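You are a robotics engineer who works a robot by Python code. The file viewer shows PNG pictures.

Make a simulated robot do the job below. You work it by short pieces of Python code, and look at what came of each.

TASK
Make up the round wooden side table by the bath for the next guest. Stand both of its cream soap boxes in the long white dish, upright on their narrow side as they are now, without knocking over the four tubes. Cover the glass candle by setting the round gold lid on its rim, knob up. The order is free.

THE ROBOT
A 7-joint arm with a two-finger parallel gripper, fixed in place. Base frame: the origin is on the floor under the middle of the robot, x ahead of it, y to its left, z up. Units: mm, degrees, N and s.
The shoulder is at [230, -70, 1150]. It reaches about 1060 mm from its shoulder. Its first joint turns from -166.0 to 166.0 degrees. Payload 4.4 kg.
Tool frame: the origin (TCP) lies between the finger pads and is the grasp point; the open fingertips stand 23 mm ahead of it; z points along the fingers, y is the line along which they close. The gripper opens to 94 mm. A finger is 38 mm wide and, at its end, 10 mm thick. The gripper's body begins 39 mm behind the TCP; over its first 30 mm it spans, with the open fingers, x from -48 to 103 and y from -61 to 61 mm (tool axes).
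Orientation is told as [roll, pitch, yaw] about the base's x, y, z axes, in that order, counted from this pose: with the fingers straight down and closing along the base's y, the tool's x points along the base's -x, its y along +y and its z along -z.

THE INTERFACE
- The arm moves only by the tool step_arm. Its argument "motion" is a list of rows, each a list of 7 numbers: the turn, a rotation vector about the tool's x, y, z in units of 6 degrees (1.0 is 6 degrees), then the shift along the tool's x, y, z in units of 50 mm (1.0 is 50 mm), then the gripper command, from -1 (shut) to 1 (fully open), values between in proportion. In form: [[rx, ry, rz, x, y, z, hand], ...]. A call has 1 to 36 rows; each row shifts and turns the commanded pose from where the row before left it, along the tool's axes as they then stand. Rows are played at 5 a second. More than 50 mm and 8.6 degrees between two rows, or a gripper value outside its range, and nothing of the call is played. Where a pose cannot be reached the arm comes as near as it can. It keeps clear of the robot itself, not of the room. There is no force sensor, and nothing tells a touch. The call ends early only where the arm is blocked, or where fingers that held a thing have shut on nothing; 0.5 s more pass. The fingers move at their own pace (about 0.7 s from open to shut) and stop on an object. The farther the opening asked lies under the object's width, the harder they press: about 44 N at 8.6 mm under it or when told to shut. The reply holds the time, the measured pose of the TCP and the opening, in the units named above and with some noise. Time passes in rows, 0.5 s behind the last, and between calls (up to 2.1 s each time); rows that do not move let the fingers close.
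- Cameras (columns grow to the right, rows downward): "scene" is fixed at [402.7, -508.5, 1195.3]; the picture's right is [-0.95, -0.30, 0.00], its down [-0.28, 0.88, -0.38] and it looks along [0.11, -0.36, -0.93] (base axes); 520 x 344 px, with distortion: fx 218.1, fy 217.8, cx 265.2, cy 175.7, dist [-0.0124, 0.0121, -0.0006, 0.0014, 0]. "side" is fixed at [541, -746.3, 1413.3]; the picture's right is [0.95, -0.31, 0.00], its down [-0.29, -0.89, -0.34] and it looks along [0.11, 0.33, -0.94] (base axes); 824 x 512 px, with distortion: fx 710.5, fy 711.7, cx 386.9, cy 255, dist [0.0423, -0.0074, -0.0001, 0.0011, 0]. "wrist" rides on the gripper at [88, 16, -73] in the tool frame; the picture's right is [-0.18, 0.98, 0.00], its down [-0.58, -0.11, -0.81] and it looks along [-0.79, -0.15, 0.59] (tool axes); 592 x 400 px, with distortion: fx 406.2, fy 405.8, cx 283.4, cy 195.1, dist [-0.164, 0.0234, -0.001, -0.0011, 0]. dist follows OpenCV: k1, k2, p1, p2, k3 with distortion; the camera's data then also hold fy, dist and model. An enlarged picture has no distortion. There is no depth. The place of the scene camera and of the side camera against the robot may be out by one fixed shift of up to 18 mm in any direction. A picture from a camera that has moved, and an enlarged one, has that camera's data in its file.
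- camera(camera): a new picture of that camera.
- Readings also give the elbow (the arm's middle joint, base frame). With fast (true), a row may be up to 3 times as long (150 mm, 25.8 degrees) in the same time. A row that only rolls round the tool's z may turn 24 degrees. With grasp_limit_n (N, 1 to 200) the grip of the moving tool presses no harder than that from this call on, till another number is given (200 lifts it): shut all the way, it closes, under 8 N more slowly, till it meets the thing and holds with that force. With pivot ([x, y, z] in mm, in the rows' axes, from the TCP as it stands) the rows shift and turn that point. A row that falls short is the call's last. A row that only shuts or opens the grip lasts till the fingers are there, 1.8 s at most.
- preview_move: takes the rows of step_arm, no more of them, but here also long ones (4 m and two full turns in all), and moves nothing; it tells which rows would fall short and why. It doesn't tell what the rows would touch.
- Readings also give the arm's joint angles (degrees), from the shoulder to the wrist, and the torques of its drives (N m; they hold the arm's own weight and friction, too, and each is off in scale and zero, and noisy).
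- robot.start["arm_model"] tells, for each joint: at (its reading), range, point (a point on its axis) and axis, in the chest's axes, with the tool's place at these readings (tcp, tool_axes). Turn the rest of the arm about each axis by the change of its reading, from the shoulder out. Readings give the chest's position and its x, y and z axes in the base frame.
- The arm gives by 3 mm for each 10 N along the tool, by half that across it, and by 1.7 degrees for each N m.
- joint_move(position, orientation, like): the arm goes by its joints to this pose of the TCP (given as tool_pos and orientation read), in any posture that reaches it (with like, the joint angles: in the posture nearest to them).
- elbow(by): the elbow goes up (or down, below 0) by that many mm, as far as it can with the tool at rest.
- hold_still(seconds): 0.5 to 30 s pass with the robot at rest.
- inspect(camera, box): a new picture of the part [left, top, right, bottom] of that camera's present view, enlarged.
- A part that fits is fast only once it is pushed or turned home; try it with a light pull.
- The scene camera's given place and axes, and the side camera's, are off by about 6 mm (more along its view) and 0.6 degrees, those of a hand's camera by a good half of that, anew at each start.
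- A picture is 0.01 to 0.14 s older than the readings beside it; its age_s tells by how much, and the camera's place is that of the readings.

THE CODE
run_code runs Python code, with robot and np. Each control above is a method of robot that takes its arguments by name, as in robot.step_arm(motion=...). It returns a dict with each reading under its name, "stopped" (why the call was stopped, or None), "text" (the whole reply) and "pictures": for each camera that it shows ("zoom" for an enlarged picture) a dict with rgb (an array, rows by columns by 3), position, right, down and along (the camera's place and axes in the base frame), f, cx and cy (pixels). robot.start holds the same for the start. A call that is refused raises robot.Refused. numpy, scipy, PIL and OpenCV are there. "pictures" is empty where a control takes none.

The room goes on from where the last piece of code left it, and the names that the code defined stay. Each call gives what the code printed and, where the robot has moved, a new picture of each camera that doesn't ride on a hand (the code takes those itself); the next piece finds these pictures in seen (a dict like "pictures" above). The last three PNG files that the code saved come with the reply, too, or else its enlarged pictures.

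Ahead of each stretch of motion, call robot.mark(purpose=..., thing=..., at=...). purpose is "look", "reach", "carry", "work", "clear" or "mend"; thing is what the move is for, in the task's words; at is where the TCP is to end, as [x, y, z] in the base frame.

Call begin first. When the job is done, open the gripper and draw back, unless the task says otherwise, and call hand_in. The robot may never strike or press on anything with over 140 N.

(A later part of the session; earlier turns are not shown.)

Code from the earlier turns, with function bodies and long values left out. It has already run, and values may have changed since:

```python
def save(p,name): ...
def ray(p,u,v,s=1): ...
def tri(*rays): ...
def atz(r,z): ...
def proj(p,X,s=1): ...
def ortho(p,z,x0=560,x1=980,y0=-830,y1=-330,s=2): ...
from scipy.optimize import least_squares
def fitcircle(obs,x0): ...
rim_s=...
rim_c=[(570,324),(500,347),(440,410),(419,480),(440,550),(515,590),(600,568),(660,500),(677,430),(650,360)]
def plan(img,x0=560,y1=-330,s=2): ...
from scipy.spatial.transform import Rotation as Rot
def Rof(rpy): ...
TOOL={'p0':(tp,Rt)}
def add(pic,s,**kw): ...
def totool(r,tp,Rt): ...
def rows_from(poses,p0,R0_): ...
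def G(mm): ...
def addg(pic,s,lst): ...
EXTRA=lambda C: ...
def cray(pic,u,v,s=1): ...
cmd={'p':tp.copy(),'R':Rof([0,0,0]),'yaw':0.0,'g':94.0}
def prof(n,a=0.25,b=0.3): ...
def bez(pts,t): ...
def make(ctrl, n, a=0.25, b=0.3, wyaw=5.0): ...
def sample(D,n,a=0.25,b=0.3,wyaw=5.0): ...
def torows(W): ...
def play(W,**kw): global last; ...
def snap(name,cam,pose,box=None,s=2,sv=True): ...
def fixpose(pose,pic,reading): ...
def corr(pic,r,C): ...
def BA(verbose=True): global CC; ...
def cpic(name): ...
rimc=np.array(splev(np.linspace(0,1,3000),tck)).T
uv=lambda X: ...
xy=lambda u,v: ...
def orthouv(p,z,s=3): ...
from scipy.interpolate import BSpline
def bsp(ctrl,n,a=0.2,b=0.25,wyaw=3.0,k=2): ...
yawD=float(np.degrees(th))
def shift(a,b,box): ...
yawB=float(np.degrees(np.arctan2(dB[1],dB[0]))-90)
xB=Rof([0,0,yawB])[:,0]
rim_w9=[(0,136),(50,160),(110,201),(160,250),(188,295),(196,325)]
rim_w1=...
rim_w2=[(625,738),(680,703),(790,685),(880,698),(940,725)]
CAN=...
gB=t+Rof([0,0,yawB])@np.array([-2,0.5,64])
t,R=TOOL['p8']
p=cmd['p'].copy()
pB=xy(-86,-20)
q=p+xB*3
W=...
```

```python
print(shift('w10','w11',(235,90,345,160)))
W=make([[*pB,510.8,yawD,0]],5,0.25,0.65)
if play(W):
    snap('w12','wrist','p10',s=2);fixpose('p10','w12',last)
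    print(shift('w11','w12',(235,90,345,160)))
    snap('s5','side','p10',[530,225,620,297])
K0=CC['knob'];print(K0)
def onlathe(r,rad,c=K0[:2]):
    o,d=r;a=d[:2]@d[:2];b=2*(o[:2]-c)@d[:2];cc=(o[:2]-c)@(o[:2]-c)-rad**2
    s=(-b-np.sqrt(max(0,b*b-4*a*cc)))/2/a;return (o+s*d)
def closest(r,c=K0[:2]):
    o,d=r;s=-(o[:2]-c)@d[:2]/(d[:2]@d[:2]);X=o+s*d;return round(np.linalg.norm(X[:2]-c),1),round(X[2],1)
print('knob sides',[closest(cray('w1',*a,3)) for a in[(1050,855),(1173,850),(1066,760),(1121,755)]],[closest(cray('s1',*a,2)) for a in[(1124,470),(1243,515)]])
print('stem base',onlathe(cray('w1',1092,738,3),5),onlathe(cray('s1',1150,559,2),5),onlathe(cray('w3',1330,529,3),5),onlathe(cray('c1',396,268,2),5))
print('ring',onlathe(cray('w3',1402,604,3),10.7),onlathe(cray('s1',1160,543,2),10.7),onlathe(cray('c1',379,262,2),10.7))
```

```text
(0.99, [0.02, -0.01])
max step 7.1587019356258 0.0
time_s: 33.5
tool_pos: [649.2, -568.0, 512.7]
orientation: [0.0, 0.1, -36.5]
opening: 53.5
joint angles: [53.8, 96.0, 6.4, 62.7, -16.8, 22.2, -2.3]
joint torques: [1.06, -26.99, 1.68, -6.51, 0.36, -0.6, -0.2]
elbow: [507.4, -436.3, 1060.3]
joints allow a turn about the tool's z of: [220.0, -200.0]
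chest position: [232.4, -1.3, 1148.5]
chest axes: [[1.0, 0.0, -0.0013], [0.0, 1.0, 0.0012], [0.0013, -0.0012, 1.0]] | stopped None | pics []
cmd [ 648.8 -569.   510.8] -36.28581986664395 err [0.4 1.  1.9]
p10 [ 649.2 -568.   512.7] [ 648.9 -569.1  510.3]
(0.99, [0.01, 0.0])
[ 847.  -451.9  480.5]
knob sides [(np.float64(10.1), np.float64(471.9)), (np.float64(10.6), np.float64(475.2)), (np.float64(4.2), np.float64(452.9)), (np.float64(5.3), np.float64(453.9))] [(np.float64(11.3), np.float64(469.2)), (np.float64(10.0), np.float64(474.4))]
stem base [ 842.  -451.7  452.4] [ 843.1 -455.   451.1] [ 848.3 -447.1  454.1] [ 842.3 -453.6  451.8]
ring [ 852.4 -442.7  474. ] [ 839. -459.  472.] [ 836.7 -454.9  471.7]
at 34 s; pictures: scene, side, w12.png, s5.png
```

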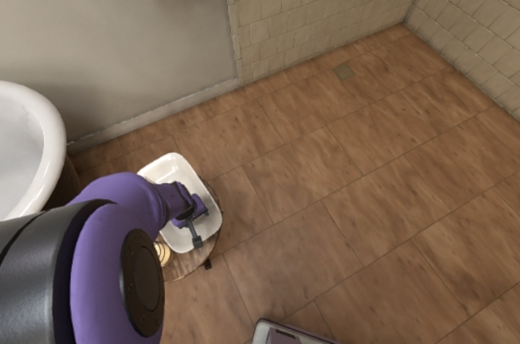

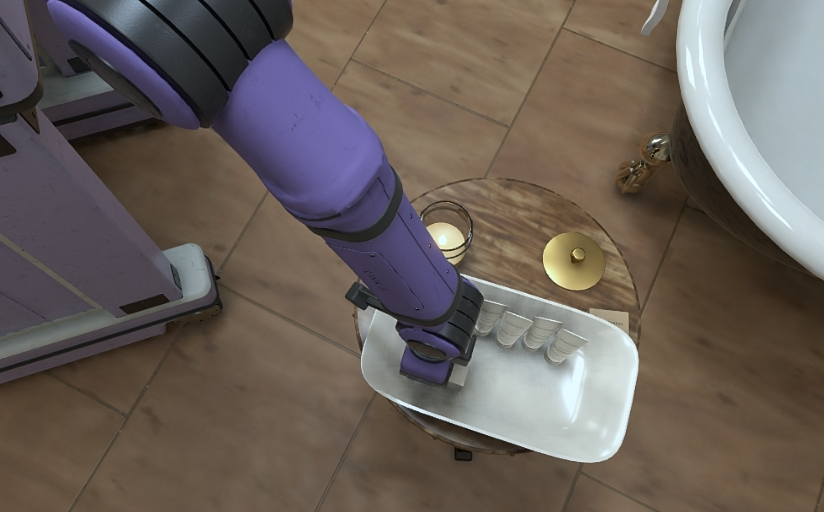

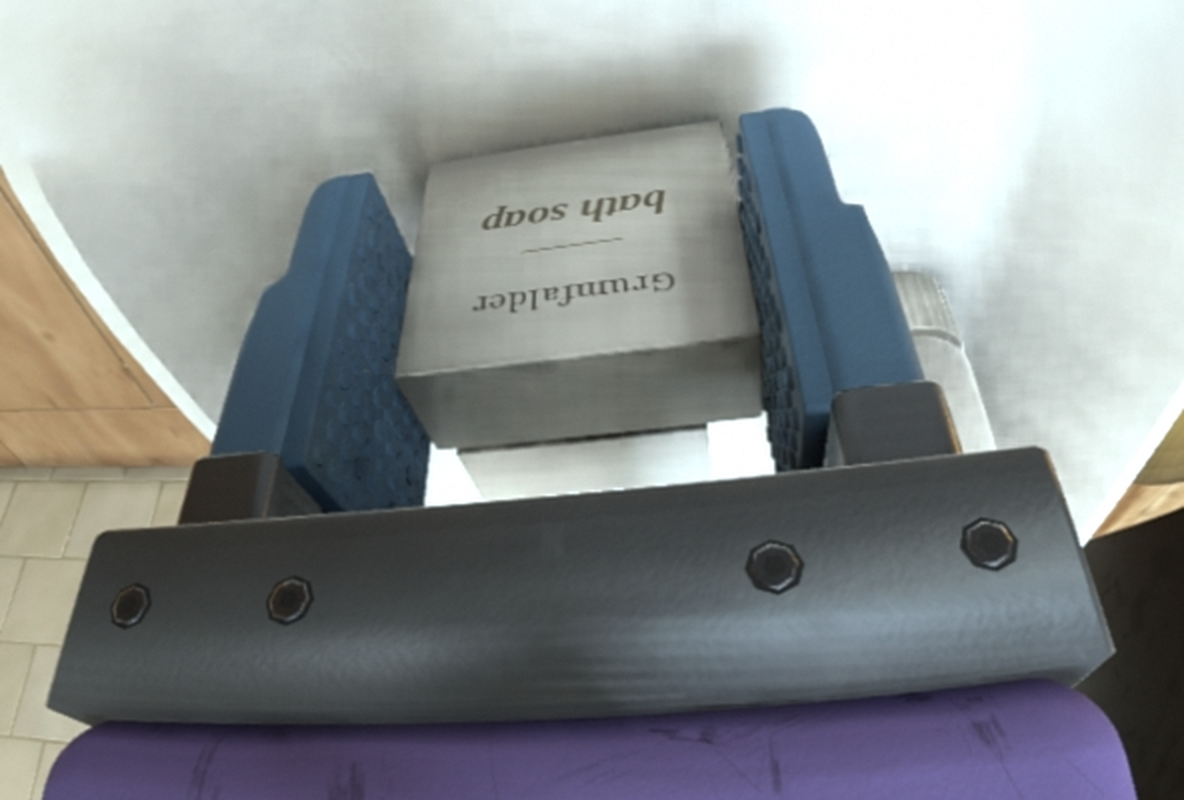

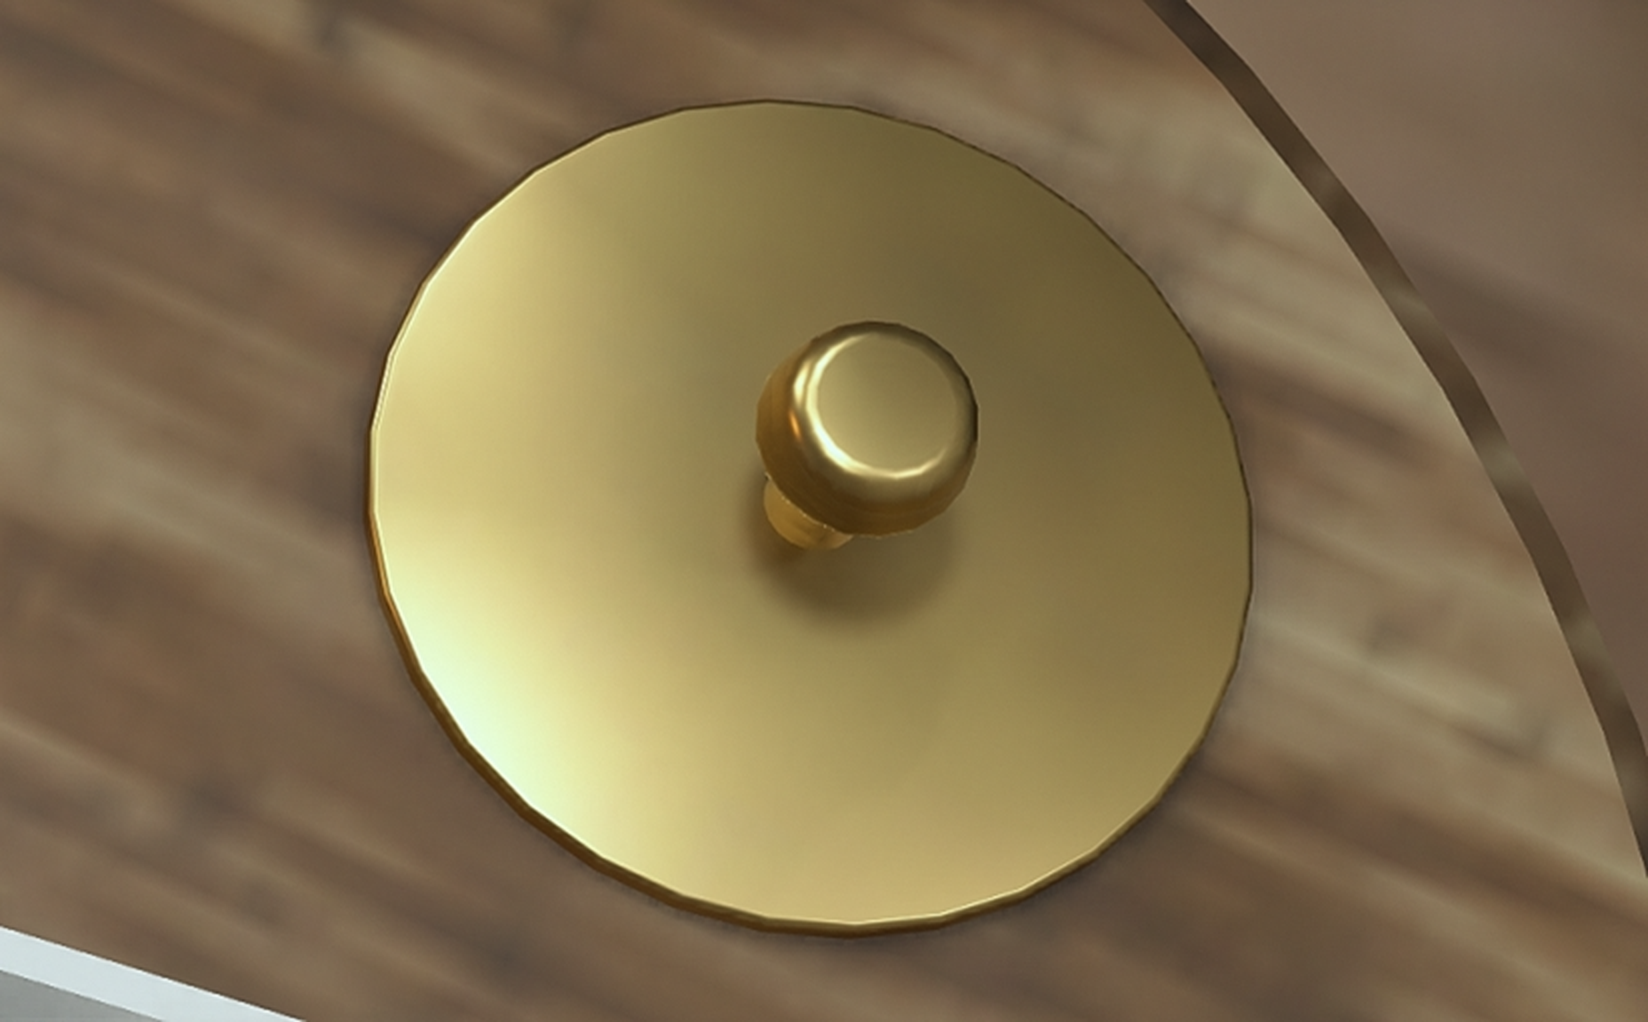

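```python
K=atz(cray('s5',886,402,2),480.5);print(K)
lid5=[(770,101),(610,131),(475,218),(390,355),(372,510),(420,668),(530,805),(680,894),(855,923),(1020,893),(1155,803),(1235,665),(1251,510),(1200,355),(1087,220),(940,132)]
a=np.array([atz(cray('s5',*q,2),453.3)[:2] for q in lid5]);s=least_squares(lambda q:np.linalg.norm(a-q[:2],axis=1)-q[2],[890,-500,44]);print(s.x,np.abs(s.fun).max())
def R6(w): return Rof([0,w[5],w[3]])
cmd['pitch']=0.0
def cur6(): return [*cmd['p'],cmd['yaw'],cmd['g'],cmd['pitch']]
def sample6(D,n,a,b,w=3.0):
    d=np.diff(D,axis=0);L=np.r_[0,np.cumsum(np.sqrt((d[:,:3]**2).sum(1)+w*w*(d[:,3]**2+d[:,5]**2))+1e-9)]
    s=prof(n,a,b)*L[-1];return np.stack([np.interp(s,L,D[:,i]) for i in range(6)],1)
def bsp6(ctrl,n,a=0.2,b=0.3,start=None):
    pts=np.array([cur6() if start is None else start]+list(ctrl),float);m=len(pts);k=min(2,m-1)
    kn=np.r_[np.zeros(k),np.linspace(0,1,m-k+1),np.ones(k)]
    return sample6(BSpline(kn,pts,k)(np.linspace(0,1,1000)),n,a,b)
def rows6(W): return rows_from([(w[:3],R6(w),G(w[4])) for w in W],cmd['p'],cmd['R'])
def play6(W,**kw):
    global last
    rows=rows6(W);A=np.array(rows)
    print('max step',np.linalg.norm(A[:,3:6],axis=1).max()*50,np.linalg.norm(A[:,:3],axis=1).max()*6)
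    pv=robot.preview_move(motion=rows)['text']
    if 'every row' not in pv: print(pv);return None
    last=robot.step_arm(motion=rows,**kw);w=W[-1]
    cmd.update(p=np.array(w[:3],float),R=R6(w),yaw=float(w[3]),g=float(w[4]),pitch=float(w[5]))
    print(last['text'],'| stopped',last['stopped']);print('cmd',cmd['p'],cmd['yaw'],'err',np.array(last['tool_pos'])-cmd['p'])
    return last
def boxpts(x,y,z,st=5):
    return np.stack(np.meshgrid(*[np.linspace(a,b,int((b-a)/st)+2) for a,b in(x,y,z)]),-1).reshape(-1,3)
def hand(g): 
    g=max(g,21)
    return np.vstack([boxpts((-19,19),(g/2,g/2+14),(-40,23)),boxpts((-19,19),(-g/2-14,-g/2),(-40,23)),boxpts((-29,29),(-49,49),(-90,-39)),boxpts((-49,-27),(-16,16),(-82,-45)),boxpts((68,112),(-3,37),(-105,-55)),boxpts((25,90),(0,22),(-110,-80))])
def clear(W):
    cyl={'candle':(CAN[0][:2],42,546),**{f't{i}':(xy(*c),18,583) for i,c in enumerate([(-30,44),(3,37),(37,45),(70,36)])}}
    out={k:1e9 for k in cyl};out['rim']=1e9
    from scipy.spatial import cKDTree
    T=cKDTree(np.c_[rimc,np.full(len(rimc),505)])
    for w in W:
        H=hand(w[4])@R6(w).T+w[:3]
        for k,(c,r,z) in cyl.items():
            out[k]=min(out[k],np.hypot(np.maximum(0,np.linalg.norm(H[:,:2]-c,axis=1)-r),np.maximum(0,H[:,2]-z)).min())
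        out['rim']=min(out['rim'],T.query(H)[0].min())
    return {k:round(float(v)) for k,v in out.items()}
p=cmd['p'].copy()
for pit in(0,-15,-20,-25):
    RL=Rof([0,pit,-45]);gL=np.array([K[0],K[1],473])-RL@np.array([5,0,13])
    W=np.array([[p[0],p[1],650,yawD,66,0],[gL[0],gL[1],650,-45,45,pit],[*gL,-45,45,pit]])
    print(pit,gL,robot.preview_move(motion=rows6(W))['text'],clear(W[-1:]))
```

```text
[ 892.2 -498.4  480.5]
[ 891.2 -499.2   43.4] 0.32288212603607747
0 [ 895.7 -501.9  486. ] would fall short: row 3 (row 3: the arm is stretched; short by 91.0 mm and 0.0 degrees; no clear posture reaches the last pose from here) {'candle': 54, 't0': 96, 't1': 87, 't2': 72, 't3': 76, 'rim': 39}
-15 [ 893.2 -499.4  486.9] would fall short: row 3 (row 3: joint 2 at its end (1 is at the shoulder); short by 11.0 mm and 0.0 degrees; no clear posture reaches the last pose from here) {'candle': 39, 't0': 87, 't1': 85, 't2': 72, 't3': 76, 'rim': 43}
-20 [ 892.3 -498.6  486.9] every row is in reach {'candle': 35, 't0': 85, 't1': 85, 't2': 72, 't3': 76, 'rim': 43}
-25 [ 891.5 -497.7  486.9] every row is in reach {'candle': 32, 't0': 84, 't1': 85, 't2': 72, 't3': 77, 'rim': 42}
at 34 s; pictures: scene, side
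```

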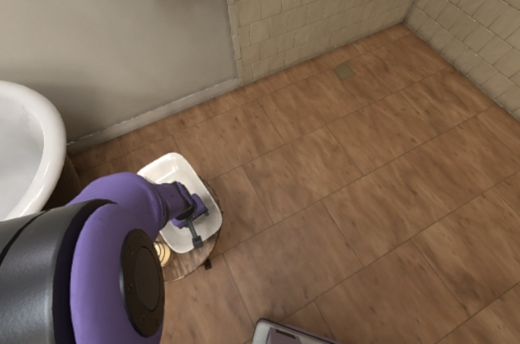

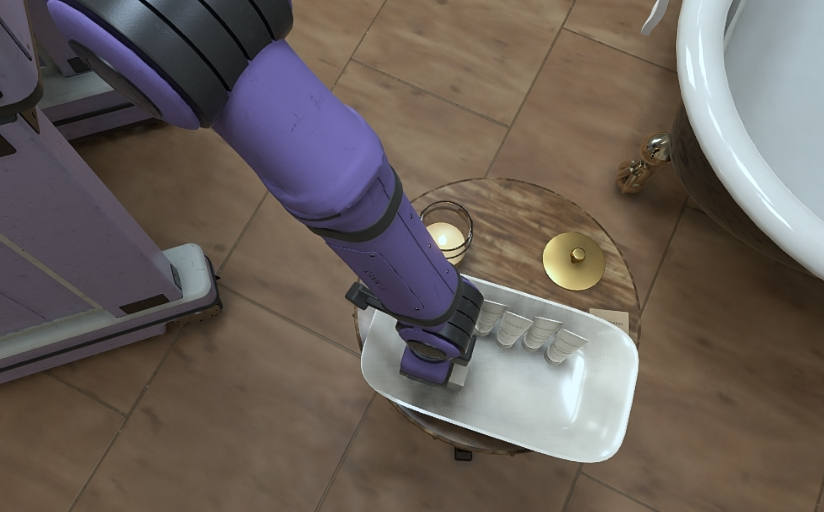

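```python
pit=-25;yL=-45;RL=Rof([0,pit,yL]);Kr=np.array([891.7,-498.8,473]);gL=Kr-RL@np.array([5,0,13])
p=cmd['p'].copy();cmd['g']=66
W1=np.vstack([[cur6()]*2,bsp6([[p[0],p[1],570,yawD,66,0]],4,0.6,0.15)])
W2=bsp6([[p[0],p[1],600,yawD,66,0],[p[0]+5,p[1]+3,655,yawD,62,-2],[gL[0],gL[1],655,yL,46,pit+4],[gL[0],gL[1],580,yL,44,pit],[gL[0],gL[1],517,yL,44,pit]],18,0.15,0.3,start=list(W1[-1]))
print(clear(W1),clear(W2))
assert min(clear(W2).values())>14
robot.mark(purpose='clear',thing='cream soap box (bath soap)',at=[float(p[0]),float(p[1]),570.0])
r=play6(W1)
if r and not r['stopped'] and r['opening']>62:
    robot.mark(purpose='reach',thing='round gold lid (knob)',at=[float(x) for x in gL])
    if play6(W2):
        snap('w13','wrist','p11',s=2);fixpose('p11','w13',last)
        snap('g13','side','p11',[390,190,640,410])
        snap('g14','scene','p11',[100,185,215,275],s=3)
```

```text
{'candle': 65, 't0': 13, 't1': 39, 't2': 71, 't3': 96, 'rim': 26} {'candle': 34, 't0': 22, 't1': 46, 't2': 51, 't3': 62, 'rim': 47}
max step 20.252683971333568 0.0
time_s: 35.5
tool_pos: [648.5, -570.5, 571.0]
orientation: [0.0, 0.2, -36.6]
opening: 65.5
joint angles: [53.8, 88.4, 5.8, 71.4, -16.3, 21.0, -1.8]
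joint torques: [1.28, -29.08, 1.58, -6.96, 0.39, -0.43, -0.18]
elbow: [508.6, -442.6, 1122.1]
joints allow a turn about the tool's z of: [230.0, -200.0]
chest position: [232.4, -1.4, 1148.5]
chest axes: [[1.0, 0.0, -0.0013], [0.0, 1.0, 0.0013], [0.0013, -0.0013, 1.0]] | stopped None
cmd [ 648.8 -569.   570. ] -36.28581986664395 err [-0.3 -1.5  1. ]
max step 28.601731518689704 2.7284217170700478
time_s: 39.4
tool_pos: [892.6, -499.0, 517.5]
orientation: [0.1, -24.6, -45.2]
opening: 45.7
joint angles: [28.6, 104.8, -8.0, 39.9, -2.7, 11.8, 22.8]
joint torques: [1.8, -30.48, -0.26, -9.13, 0.24, -0.77, -0.22]
elbow: [613.3, -286.4, 990.7]
joints allow a turn about the tool's z of: [190.0, -230.0]
chest position: [232.7, -1.0, 1148.4]
chest axes: [[1.0, 0.0, -0.0016], [0.0, 1.0, 0.001], [0.0016, -0.001, 1.0]] | stopped None
cmd [ 891.  -498.1  517. ] -45.0 err [ 1.6 -0.9  0.5]
p11 [ 892.6 -499.   517.5] [ 891.8 -497.7  516. ]
at 39 s; pictures: scene, side, w13.png, g13.png, g14.png
```

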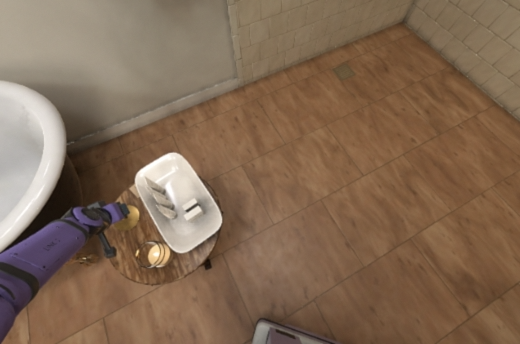

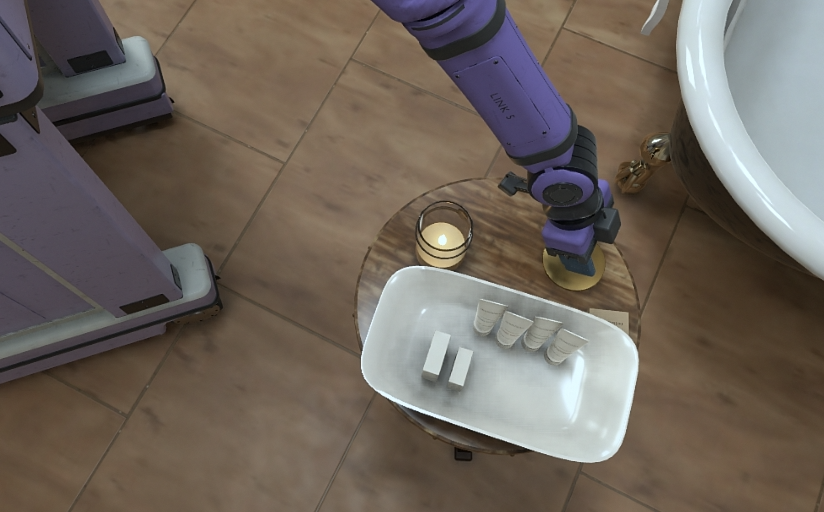

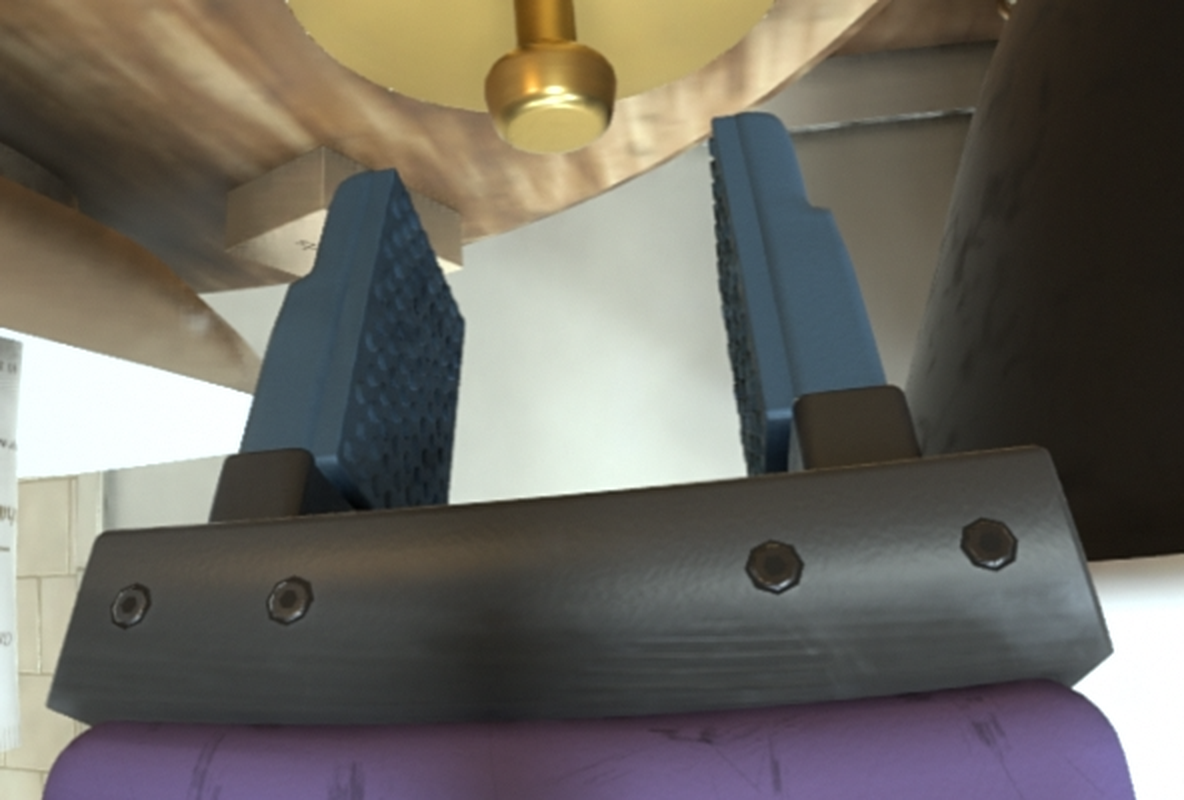

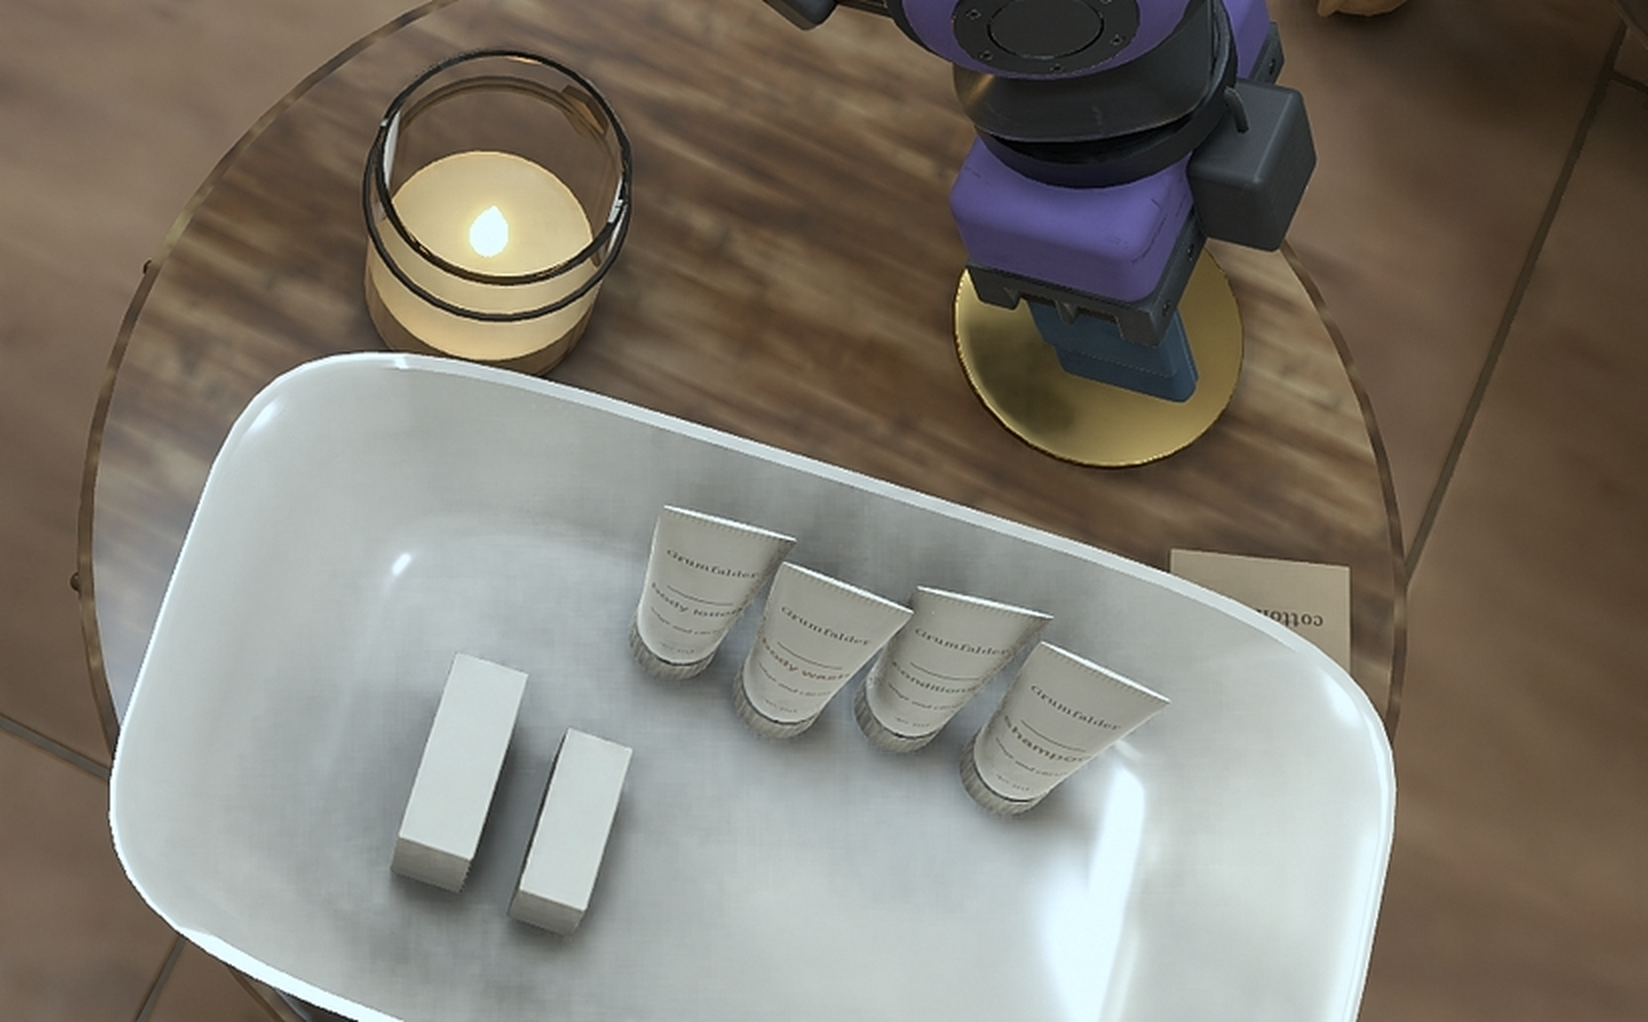

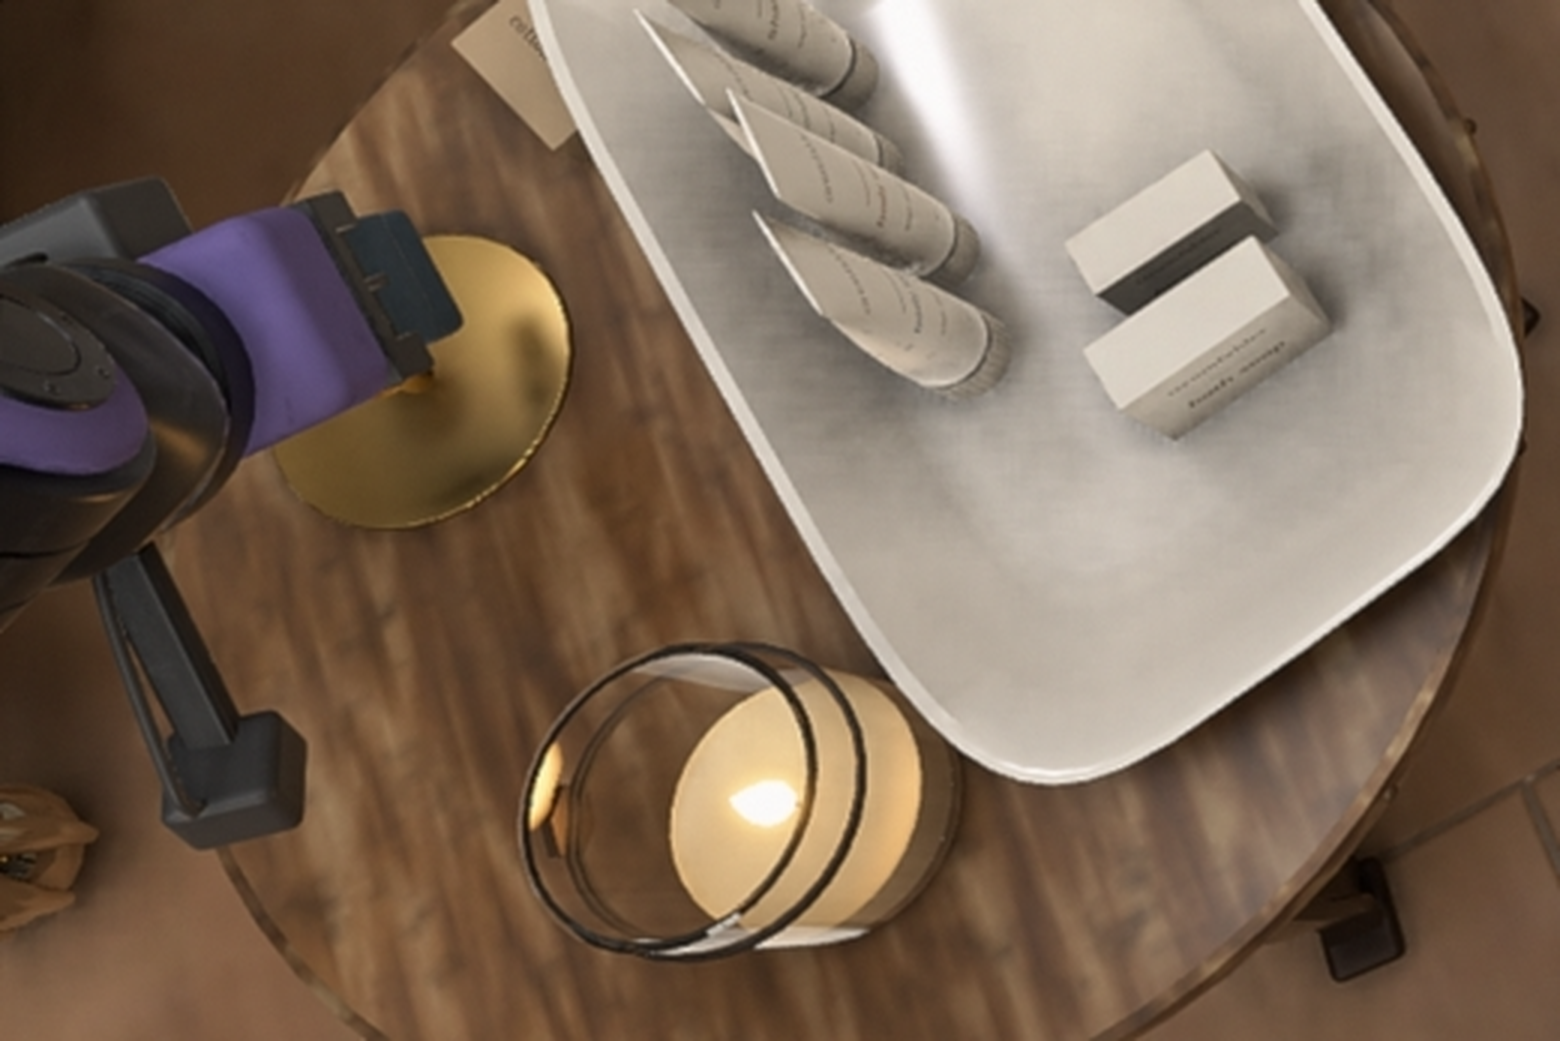

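```python
X,e=tri(cray('w13',556,128,2),cray('s5',886,402,2));print(X,e)
print([closest(cray('w13',*a,2),X[:2]) for a in[(485,93),(617,80)]])
t,R=TOOL['p11'];print(t)
assert np.linalg.norm(X-K)<3
cmd['p']=t.copy()
Kr=X-[0,0,7.5];gL=Kr-RL@np.array([5,0,13]);print(gL)
W=bsp6([[*gL,yL,40,pit]],5,0.3,0.6)
W=np.vstack([W,[[*gL,yL,40,pit]],[[*gL,yL,0,pit]]*3])
robot.mark(purpose='reach',thing='round gold lid (knob)',at=[float(x) for x in gL])
if play6(W,grasp_limit_n=25):
    snap('w14','wrist','p12',s=2);fixpose('p12','w14',last)
    snap('g15','side','p12',[510,190,650,300])
```

```text
[ 892.1 -498.5  481.3] [0.24852022801013993, 0.2485202280102437]
[(np.float64(10.5), np.float64(474.6)), (np.float64(10.5), np.float64(474.3))]
[ 892.2 -498.4  516.7]
[ 891.4 -497.8  487.7]
max step 8.438194644048933 0.0
time_s: 42.5
tool_pos: [891.1, -497.7, 488.6]
orientation: [0.1, -24.6, -45.2]
opening: 19.7
joint angles: [29.2, 110.8, -8.3, 30.5, -2.5, 15.1, 22.9]
joint torques: [2.26, -29.69, -0.15, -9.43, 0.23, -0.77, -0.2]
elbow: [594.4, -280.1, 944.1]
joints allow a turn about the tool's z of: [180.0, -220.0]
chest position: [232.7, -1.0, 1148.4]
chest axes: [[1.0, 0.0, -0.0016], [0.0, 1.0, 0.0009], [0.0016, -0.0009, 1.0]] | stopped None
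cmd [ 891.4 -497.8  487.7] -45.0 err [-0.3  0.1  0.9]
p12 [ 891.1 -497.7  488.6] [ 891.  -496.5  487.8]
at 42 s; pictures: scene, side, w14.png, g15.png
```

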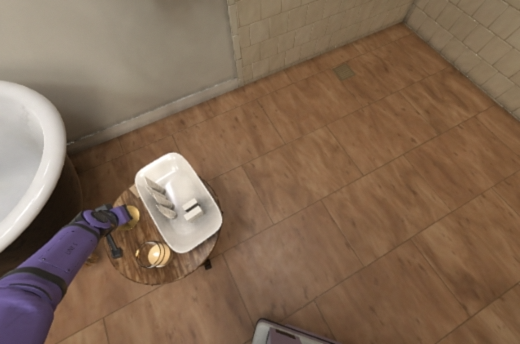

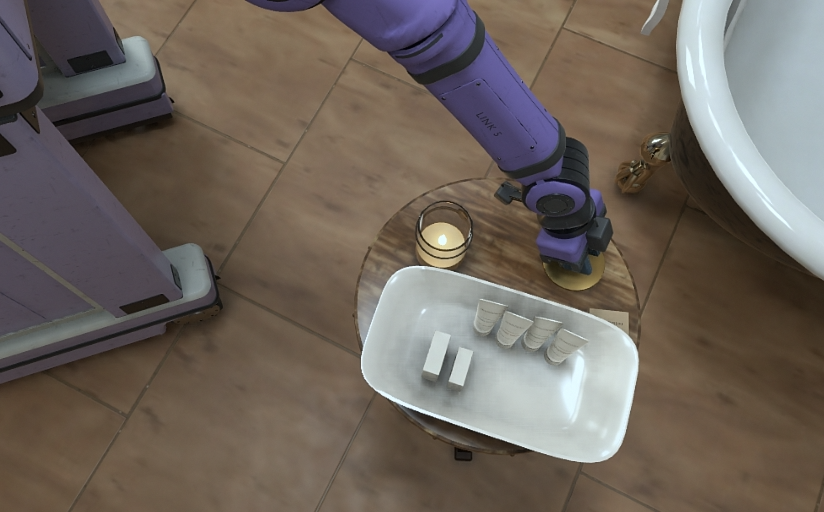

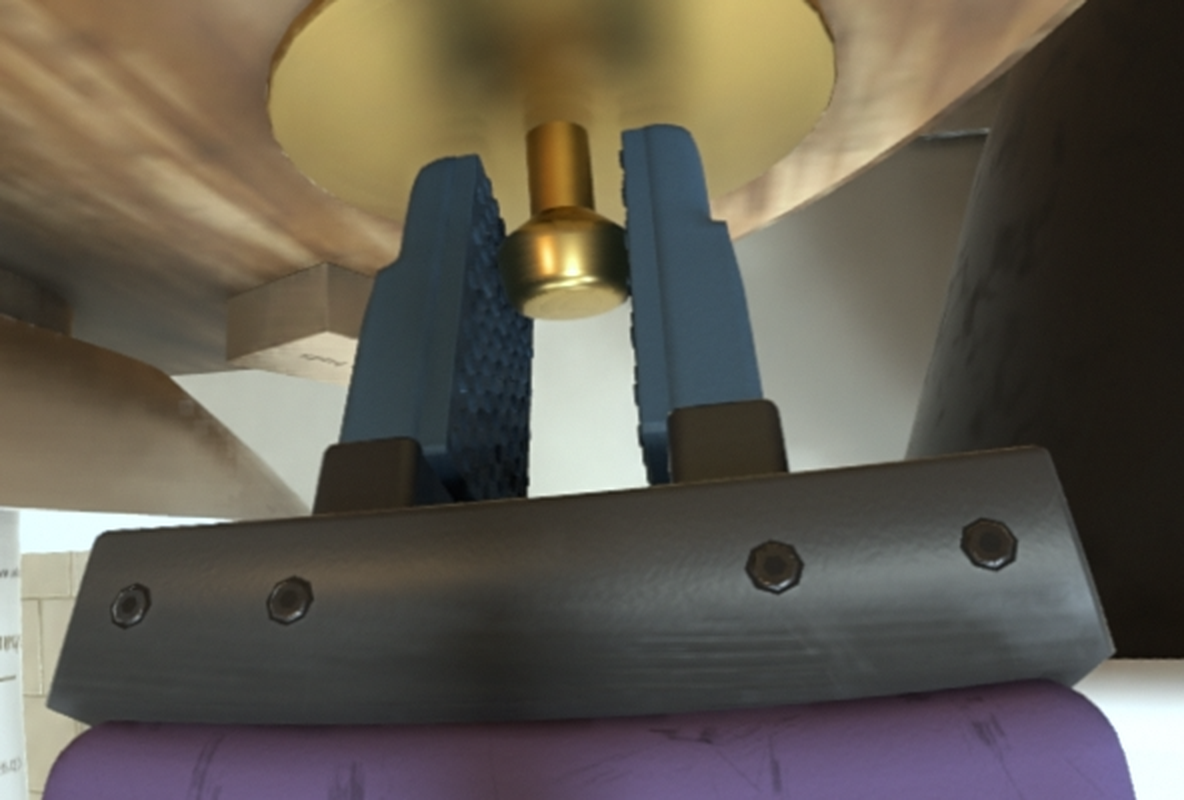

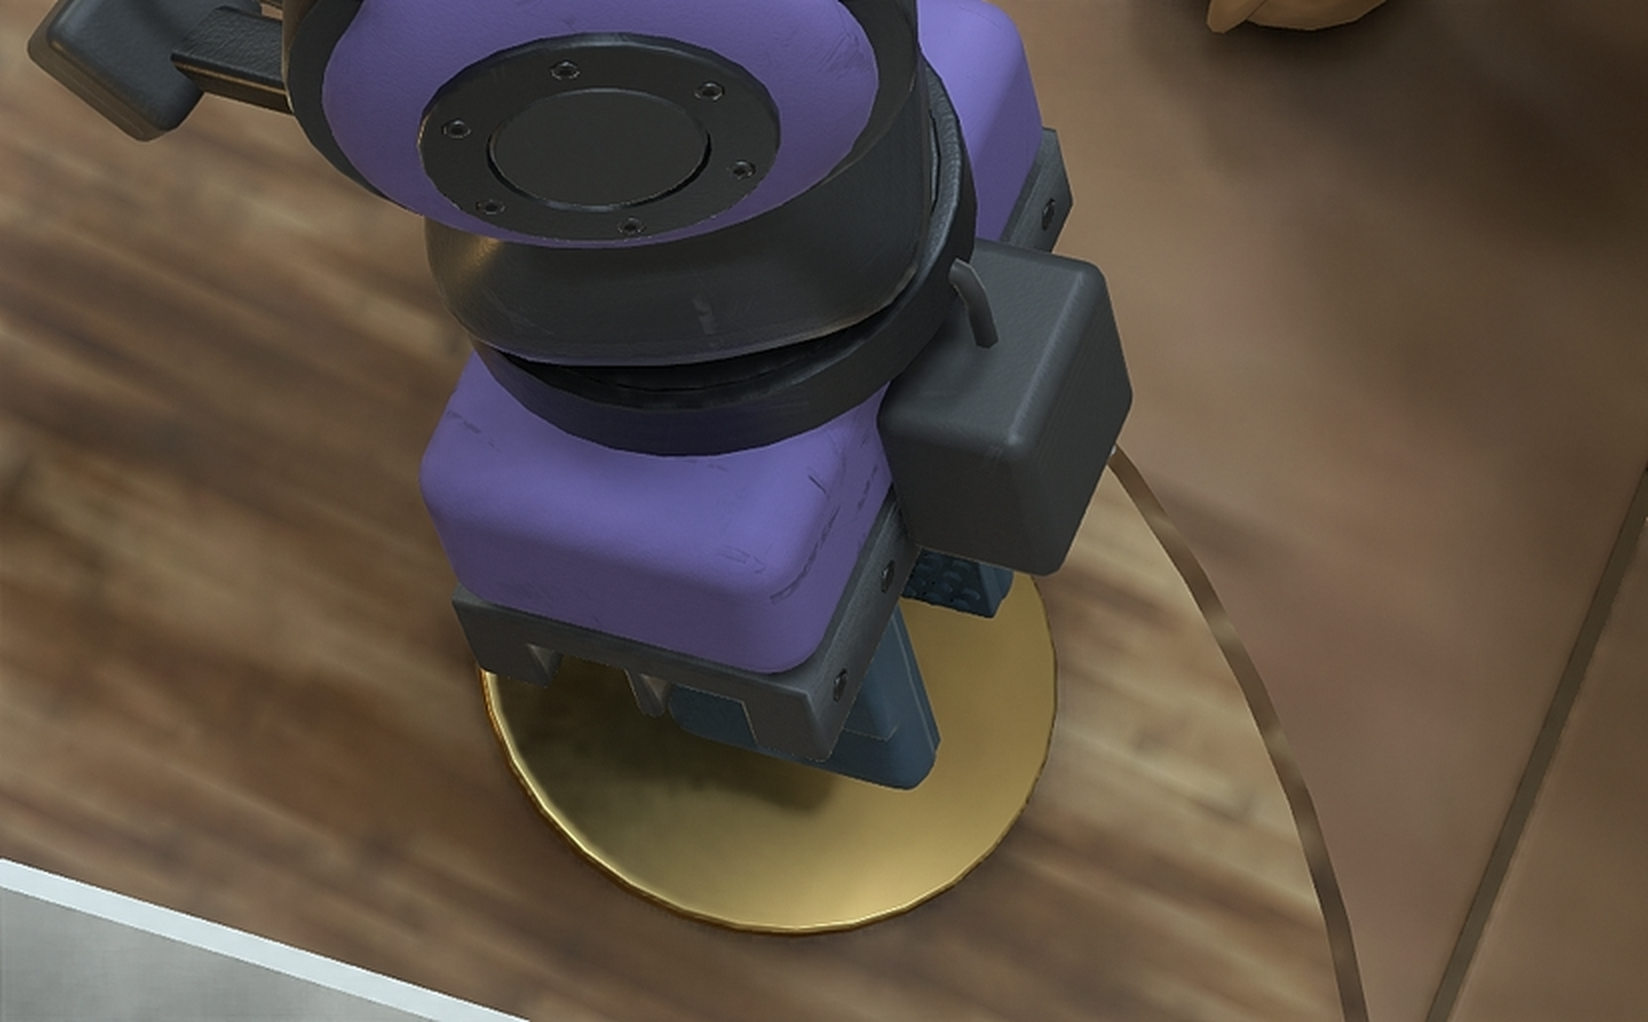

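```python
t,R=TOOL['p12'];cmd['p']=(cmd['p']+t)/2;p=cmd['p'].copy()
off=p-np.array([891.7,-498.8,450.6]);tgt=CAN[0][:3]+off;print(off,tgt)
W=bsp6([[p[0],p[1],560,yL,0,pit],[p[0]-5,p[1]+2,635,yL,0,pit],[tgt[0],tgt[1],640,yL,0,pit],[tgt[0],tgt[1],tgt[2]+14,yL,0,pit]],18,0.25,0.35)
print(W[:,:3],clear(W))
robot.mark(purpose='carry',thing='round gold lid onto the glass candle',at=[float(x) for x in tgt])
if play6(W):
    snap('w15','wrist','p13',s=2);fixpose('p13','w15',last)
    snap('g16','side','p13',[385,170,505,275])
    snap('g17','scene','p13',[120,225,185,285],s=3)
```

```text
[-0.5  1.3 37.4] [ 717.7 -424.6  582.8]
[[ 891.2 -497.5  492.1]
 [ 891.2 -497.5  503.8]
 [ 891.1 -497.4  521.8]
 [ 890.8 -497.3  543.8]
 [ 890.2 -497.   567.3]
 [ 889.1 -496.6  590.9]
 [ 883.2 -494.2  613. ]
 [ 865.5 -486.8  626.4]
 [ 844.7 -478.   632.9]
 [ 823.2 -469.   636.2]
 [ 801.5 -459.9  637.5]
 [ 779.8 -450.7  637.3]
 [ 758.7 -441.9  634.8]
 [ 739.9 -434.   629.1]
 [ 726.1 -428.2  619.5]
 [ 719.3 -425.3  608.1]
 [ 717.8 -424.7  599.7]
 [ 717.7 -424.6  596.8]] {'candle': 22, 't0': 71, 't1': 85, 't2': 72, 't3': 77, 'rim': 44}
max step 23.563332606489375 1.431374770730596e-14
time_s: 46.3
tool_pos: [716.7, -424.0, 595.9]
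orientation: [0.1, -24.6, -45.3]
opening: 19.7
joint angles: [25.9, 83.1, -10.2, 95.1, -5.1, -21.8, 25.4]
joint torques: [1.62, -27.03, -1.88, -4.52, 0.46, -0.82, -0.2]
elbow: [649.4, -283.4, 1163.5]
joints allow a turn about the tool's z of: [270.0, -290.0]
chest position: [232.6, -0.9, 1148.5]
chest axes: [[1.0, 0.0, -0.0015], [0.0, 1.0, 0.0009], [0.0015, -0.0009, 1.0]] | stopped None
cmd [ 717.7 -424.6  596.8] -45.0 err [-1.   0.6 -0.9]
p13 [ 716.7 -424.   595.9] [ 716.8 -422.9  595. ]
at 46 s; pictures: scene, side, w15.png, g16.png, g17.png
```

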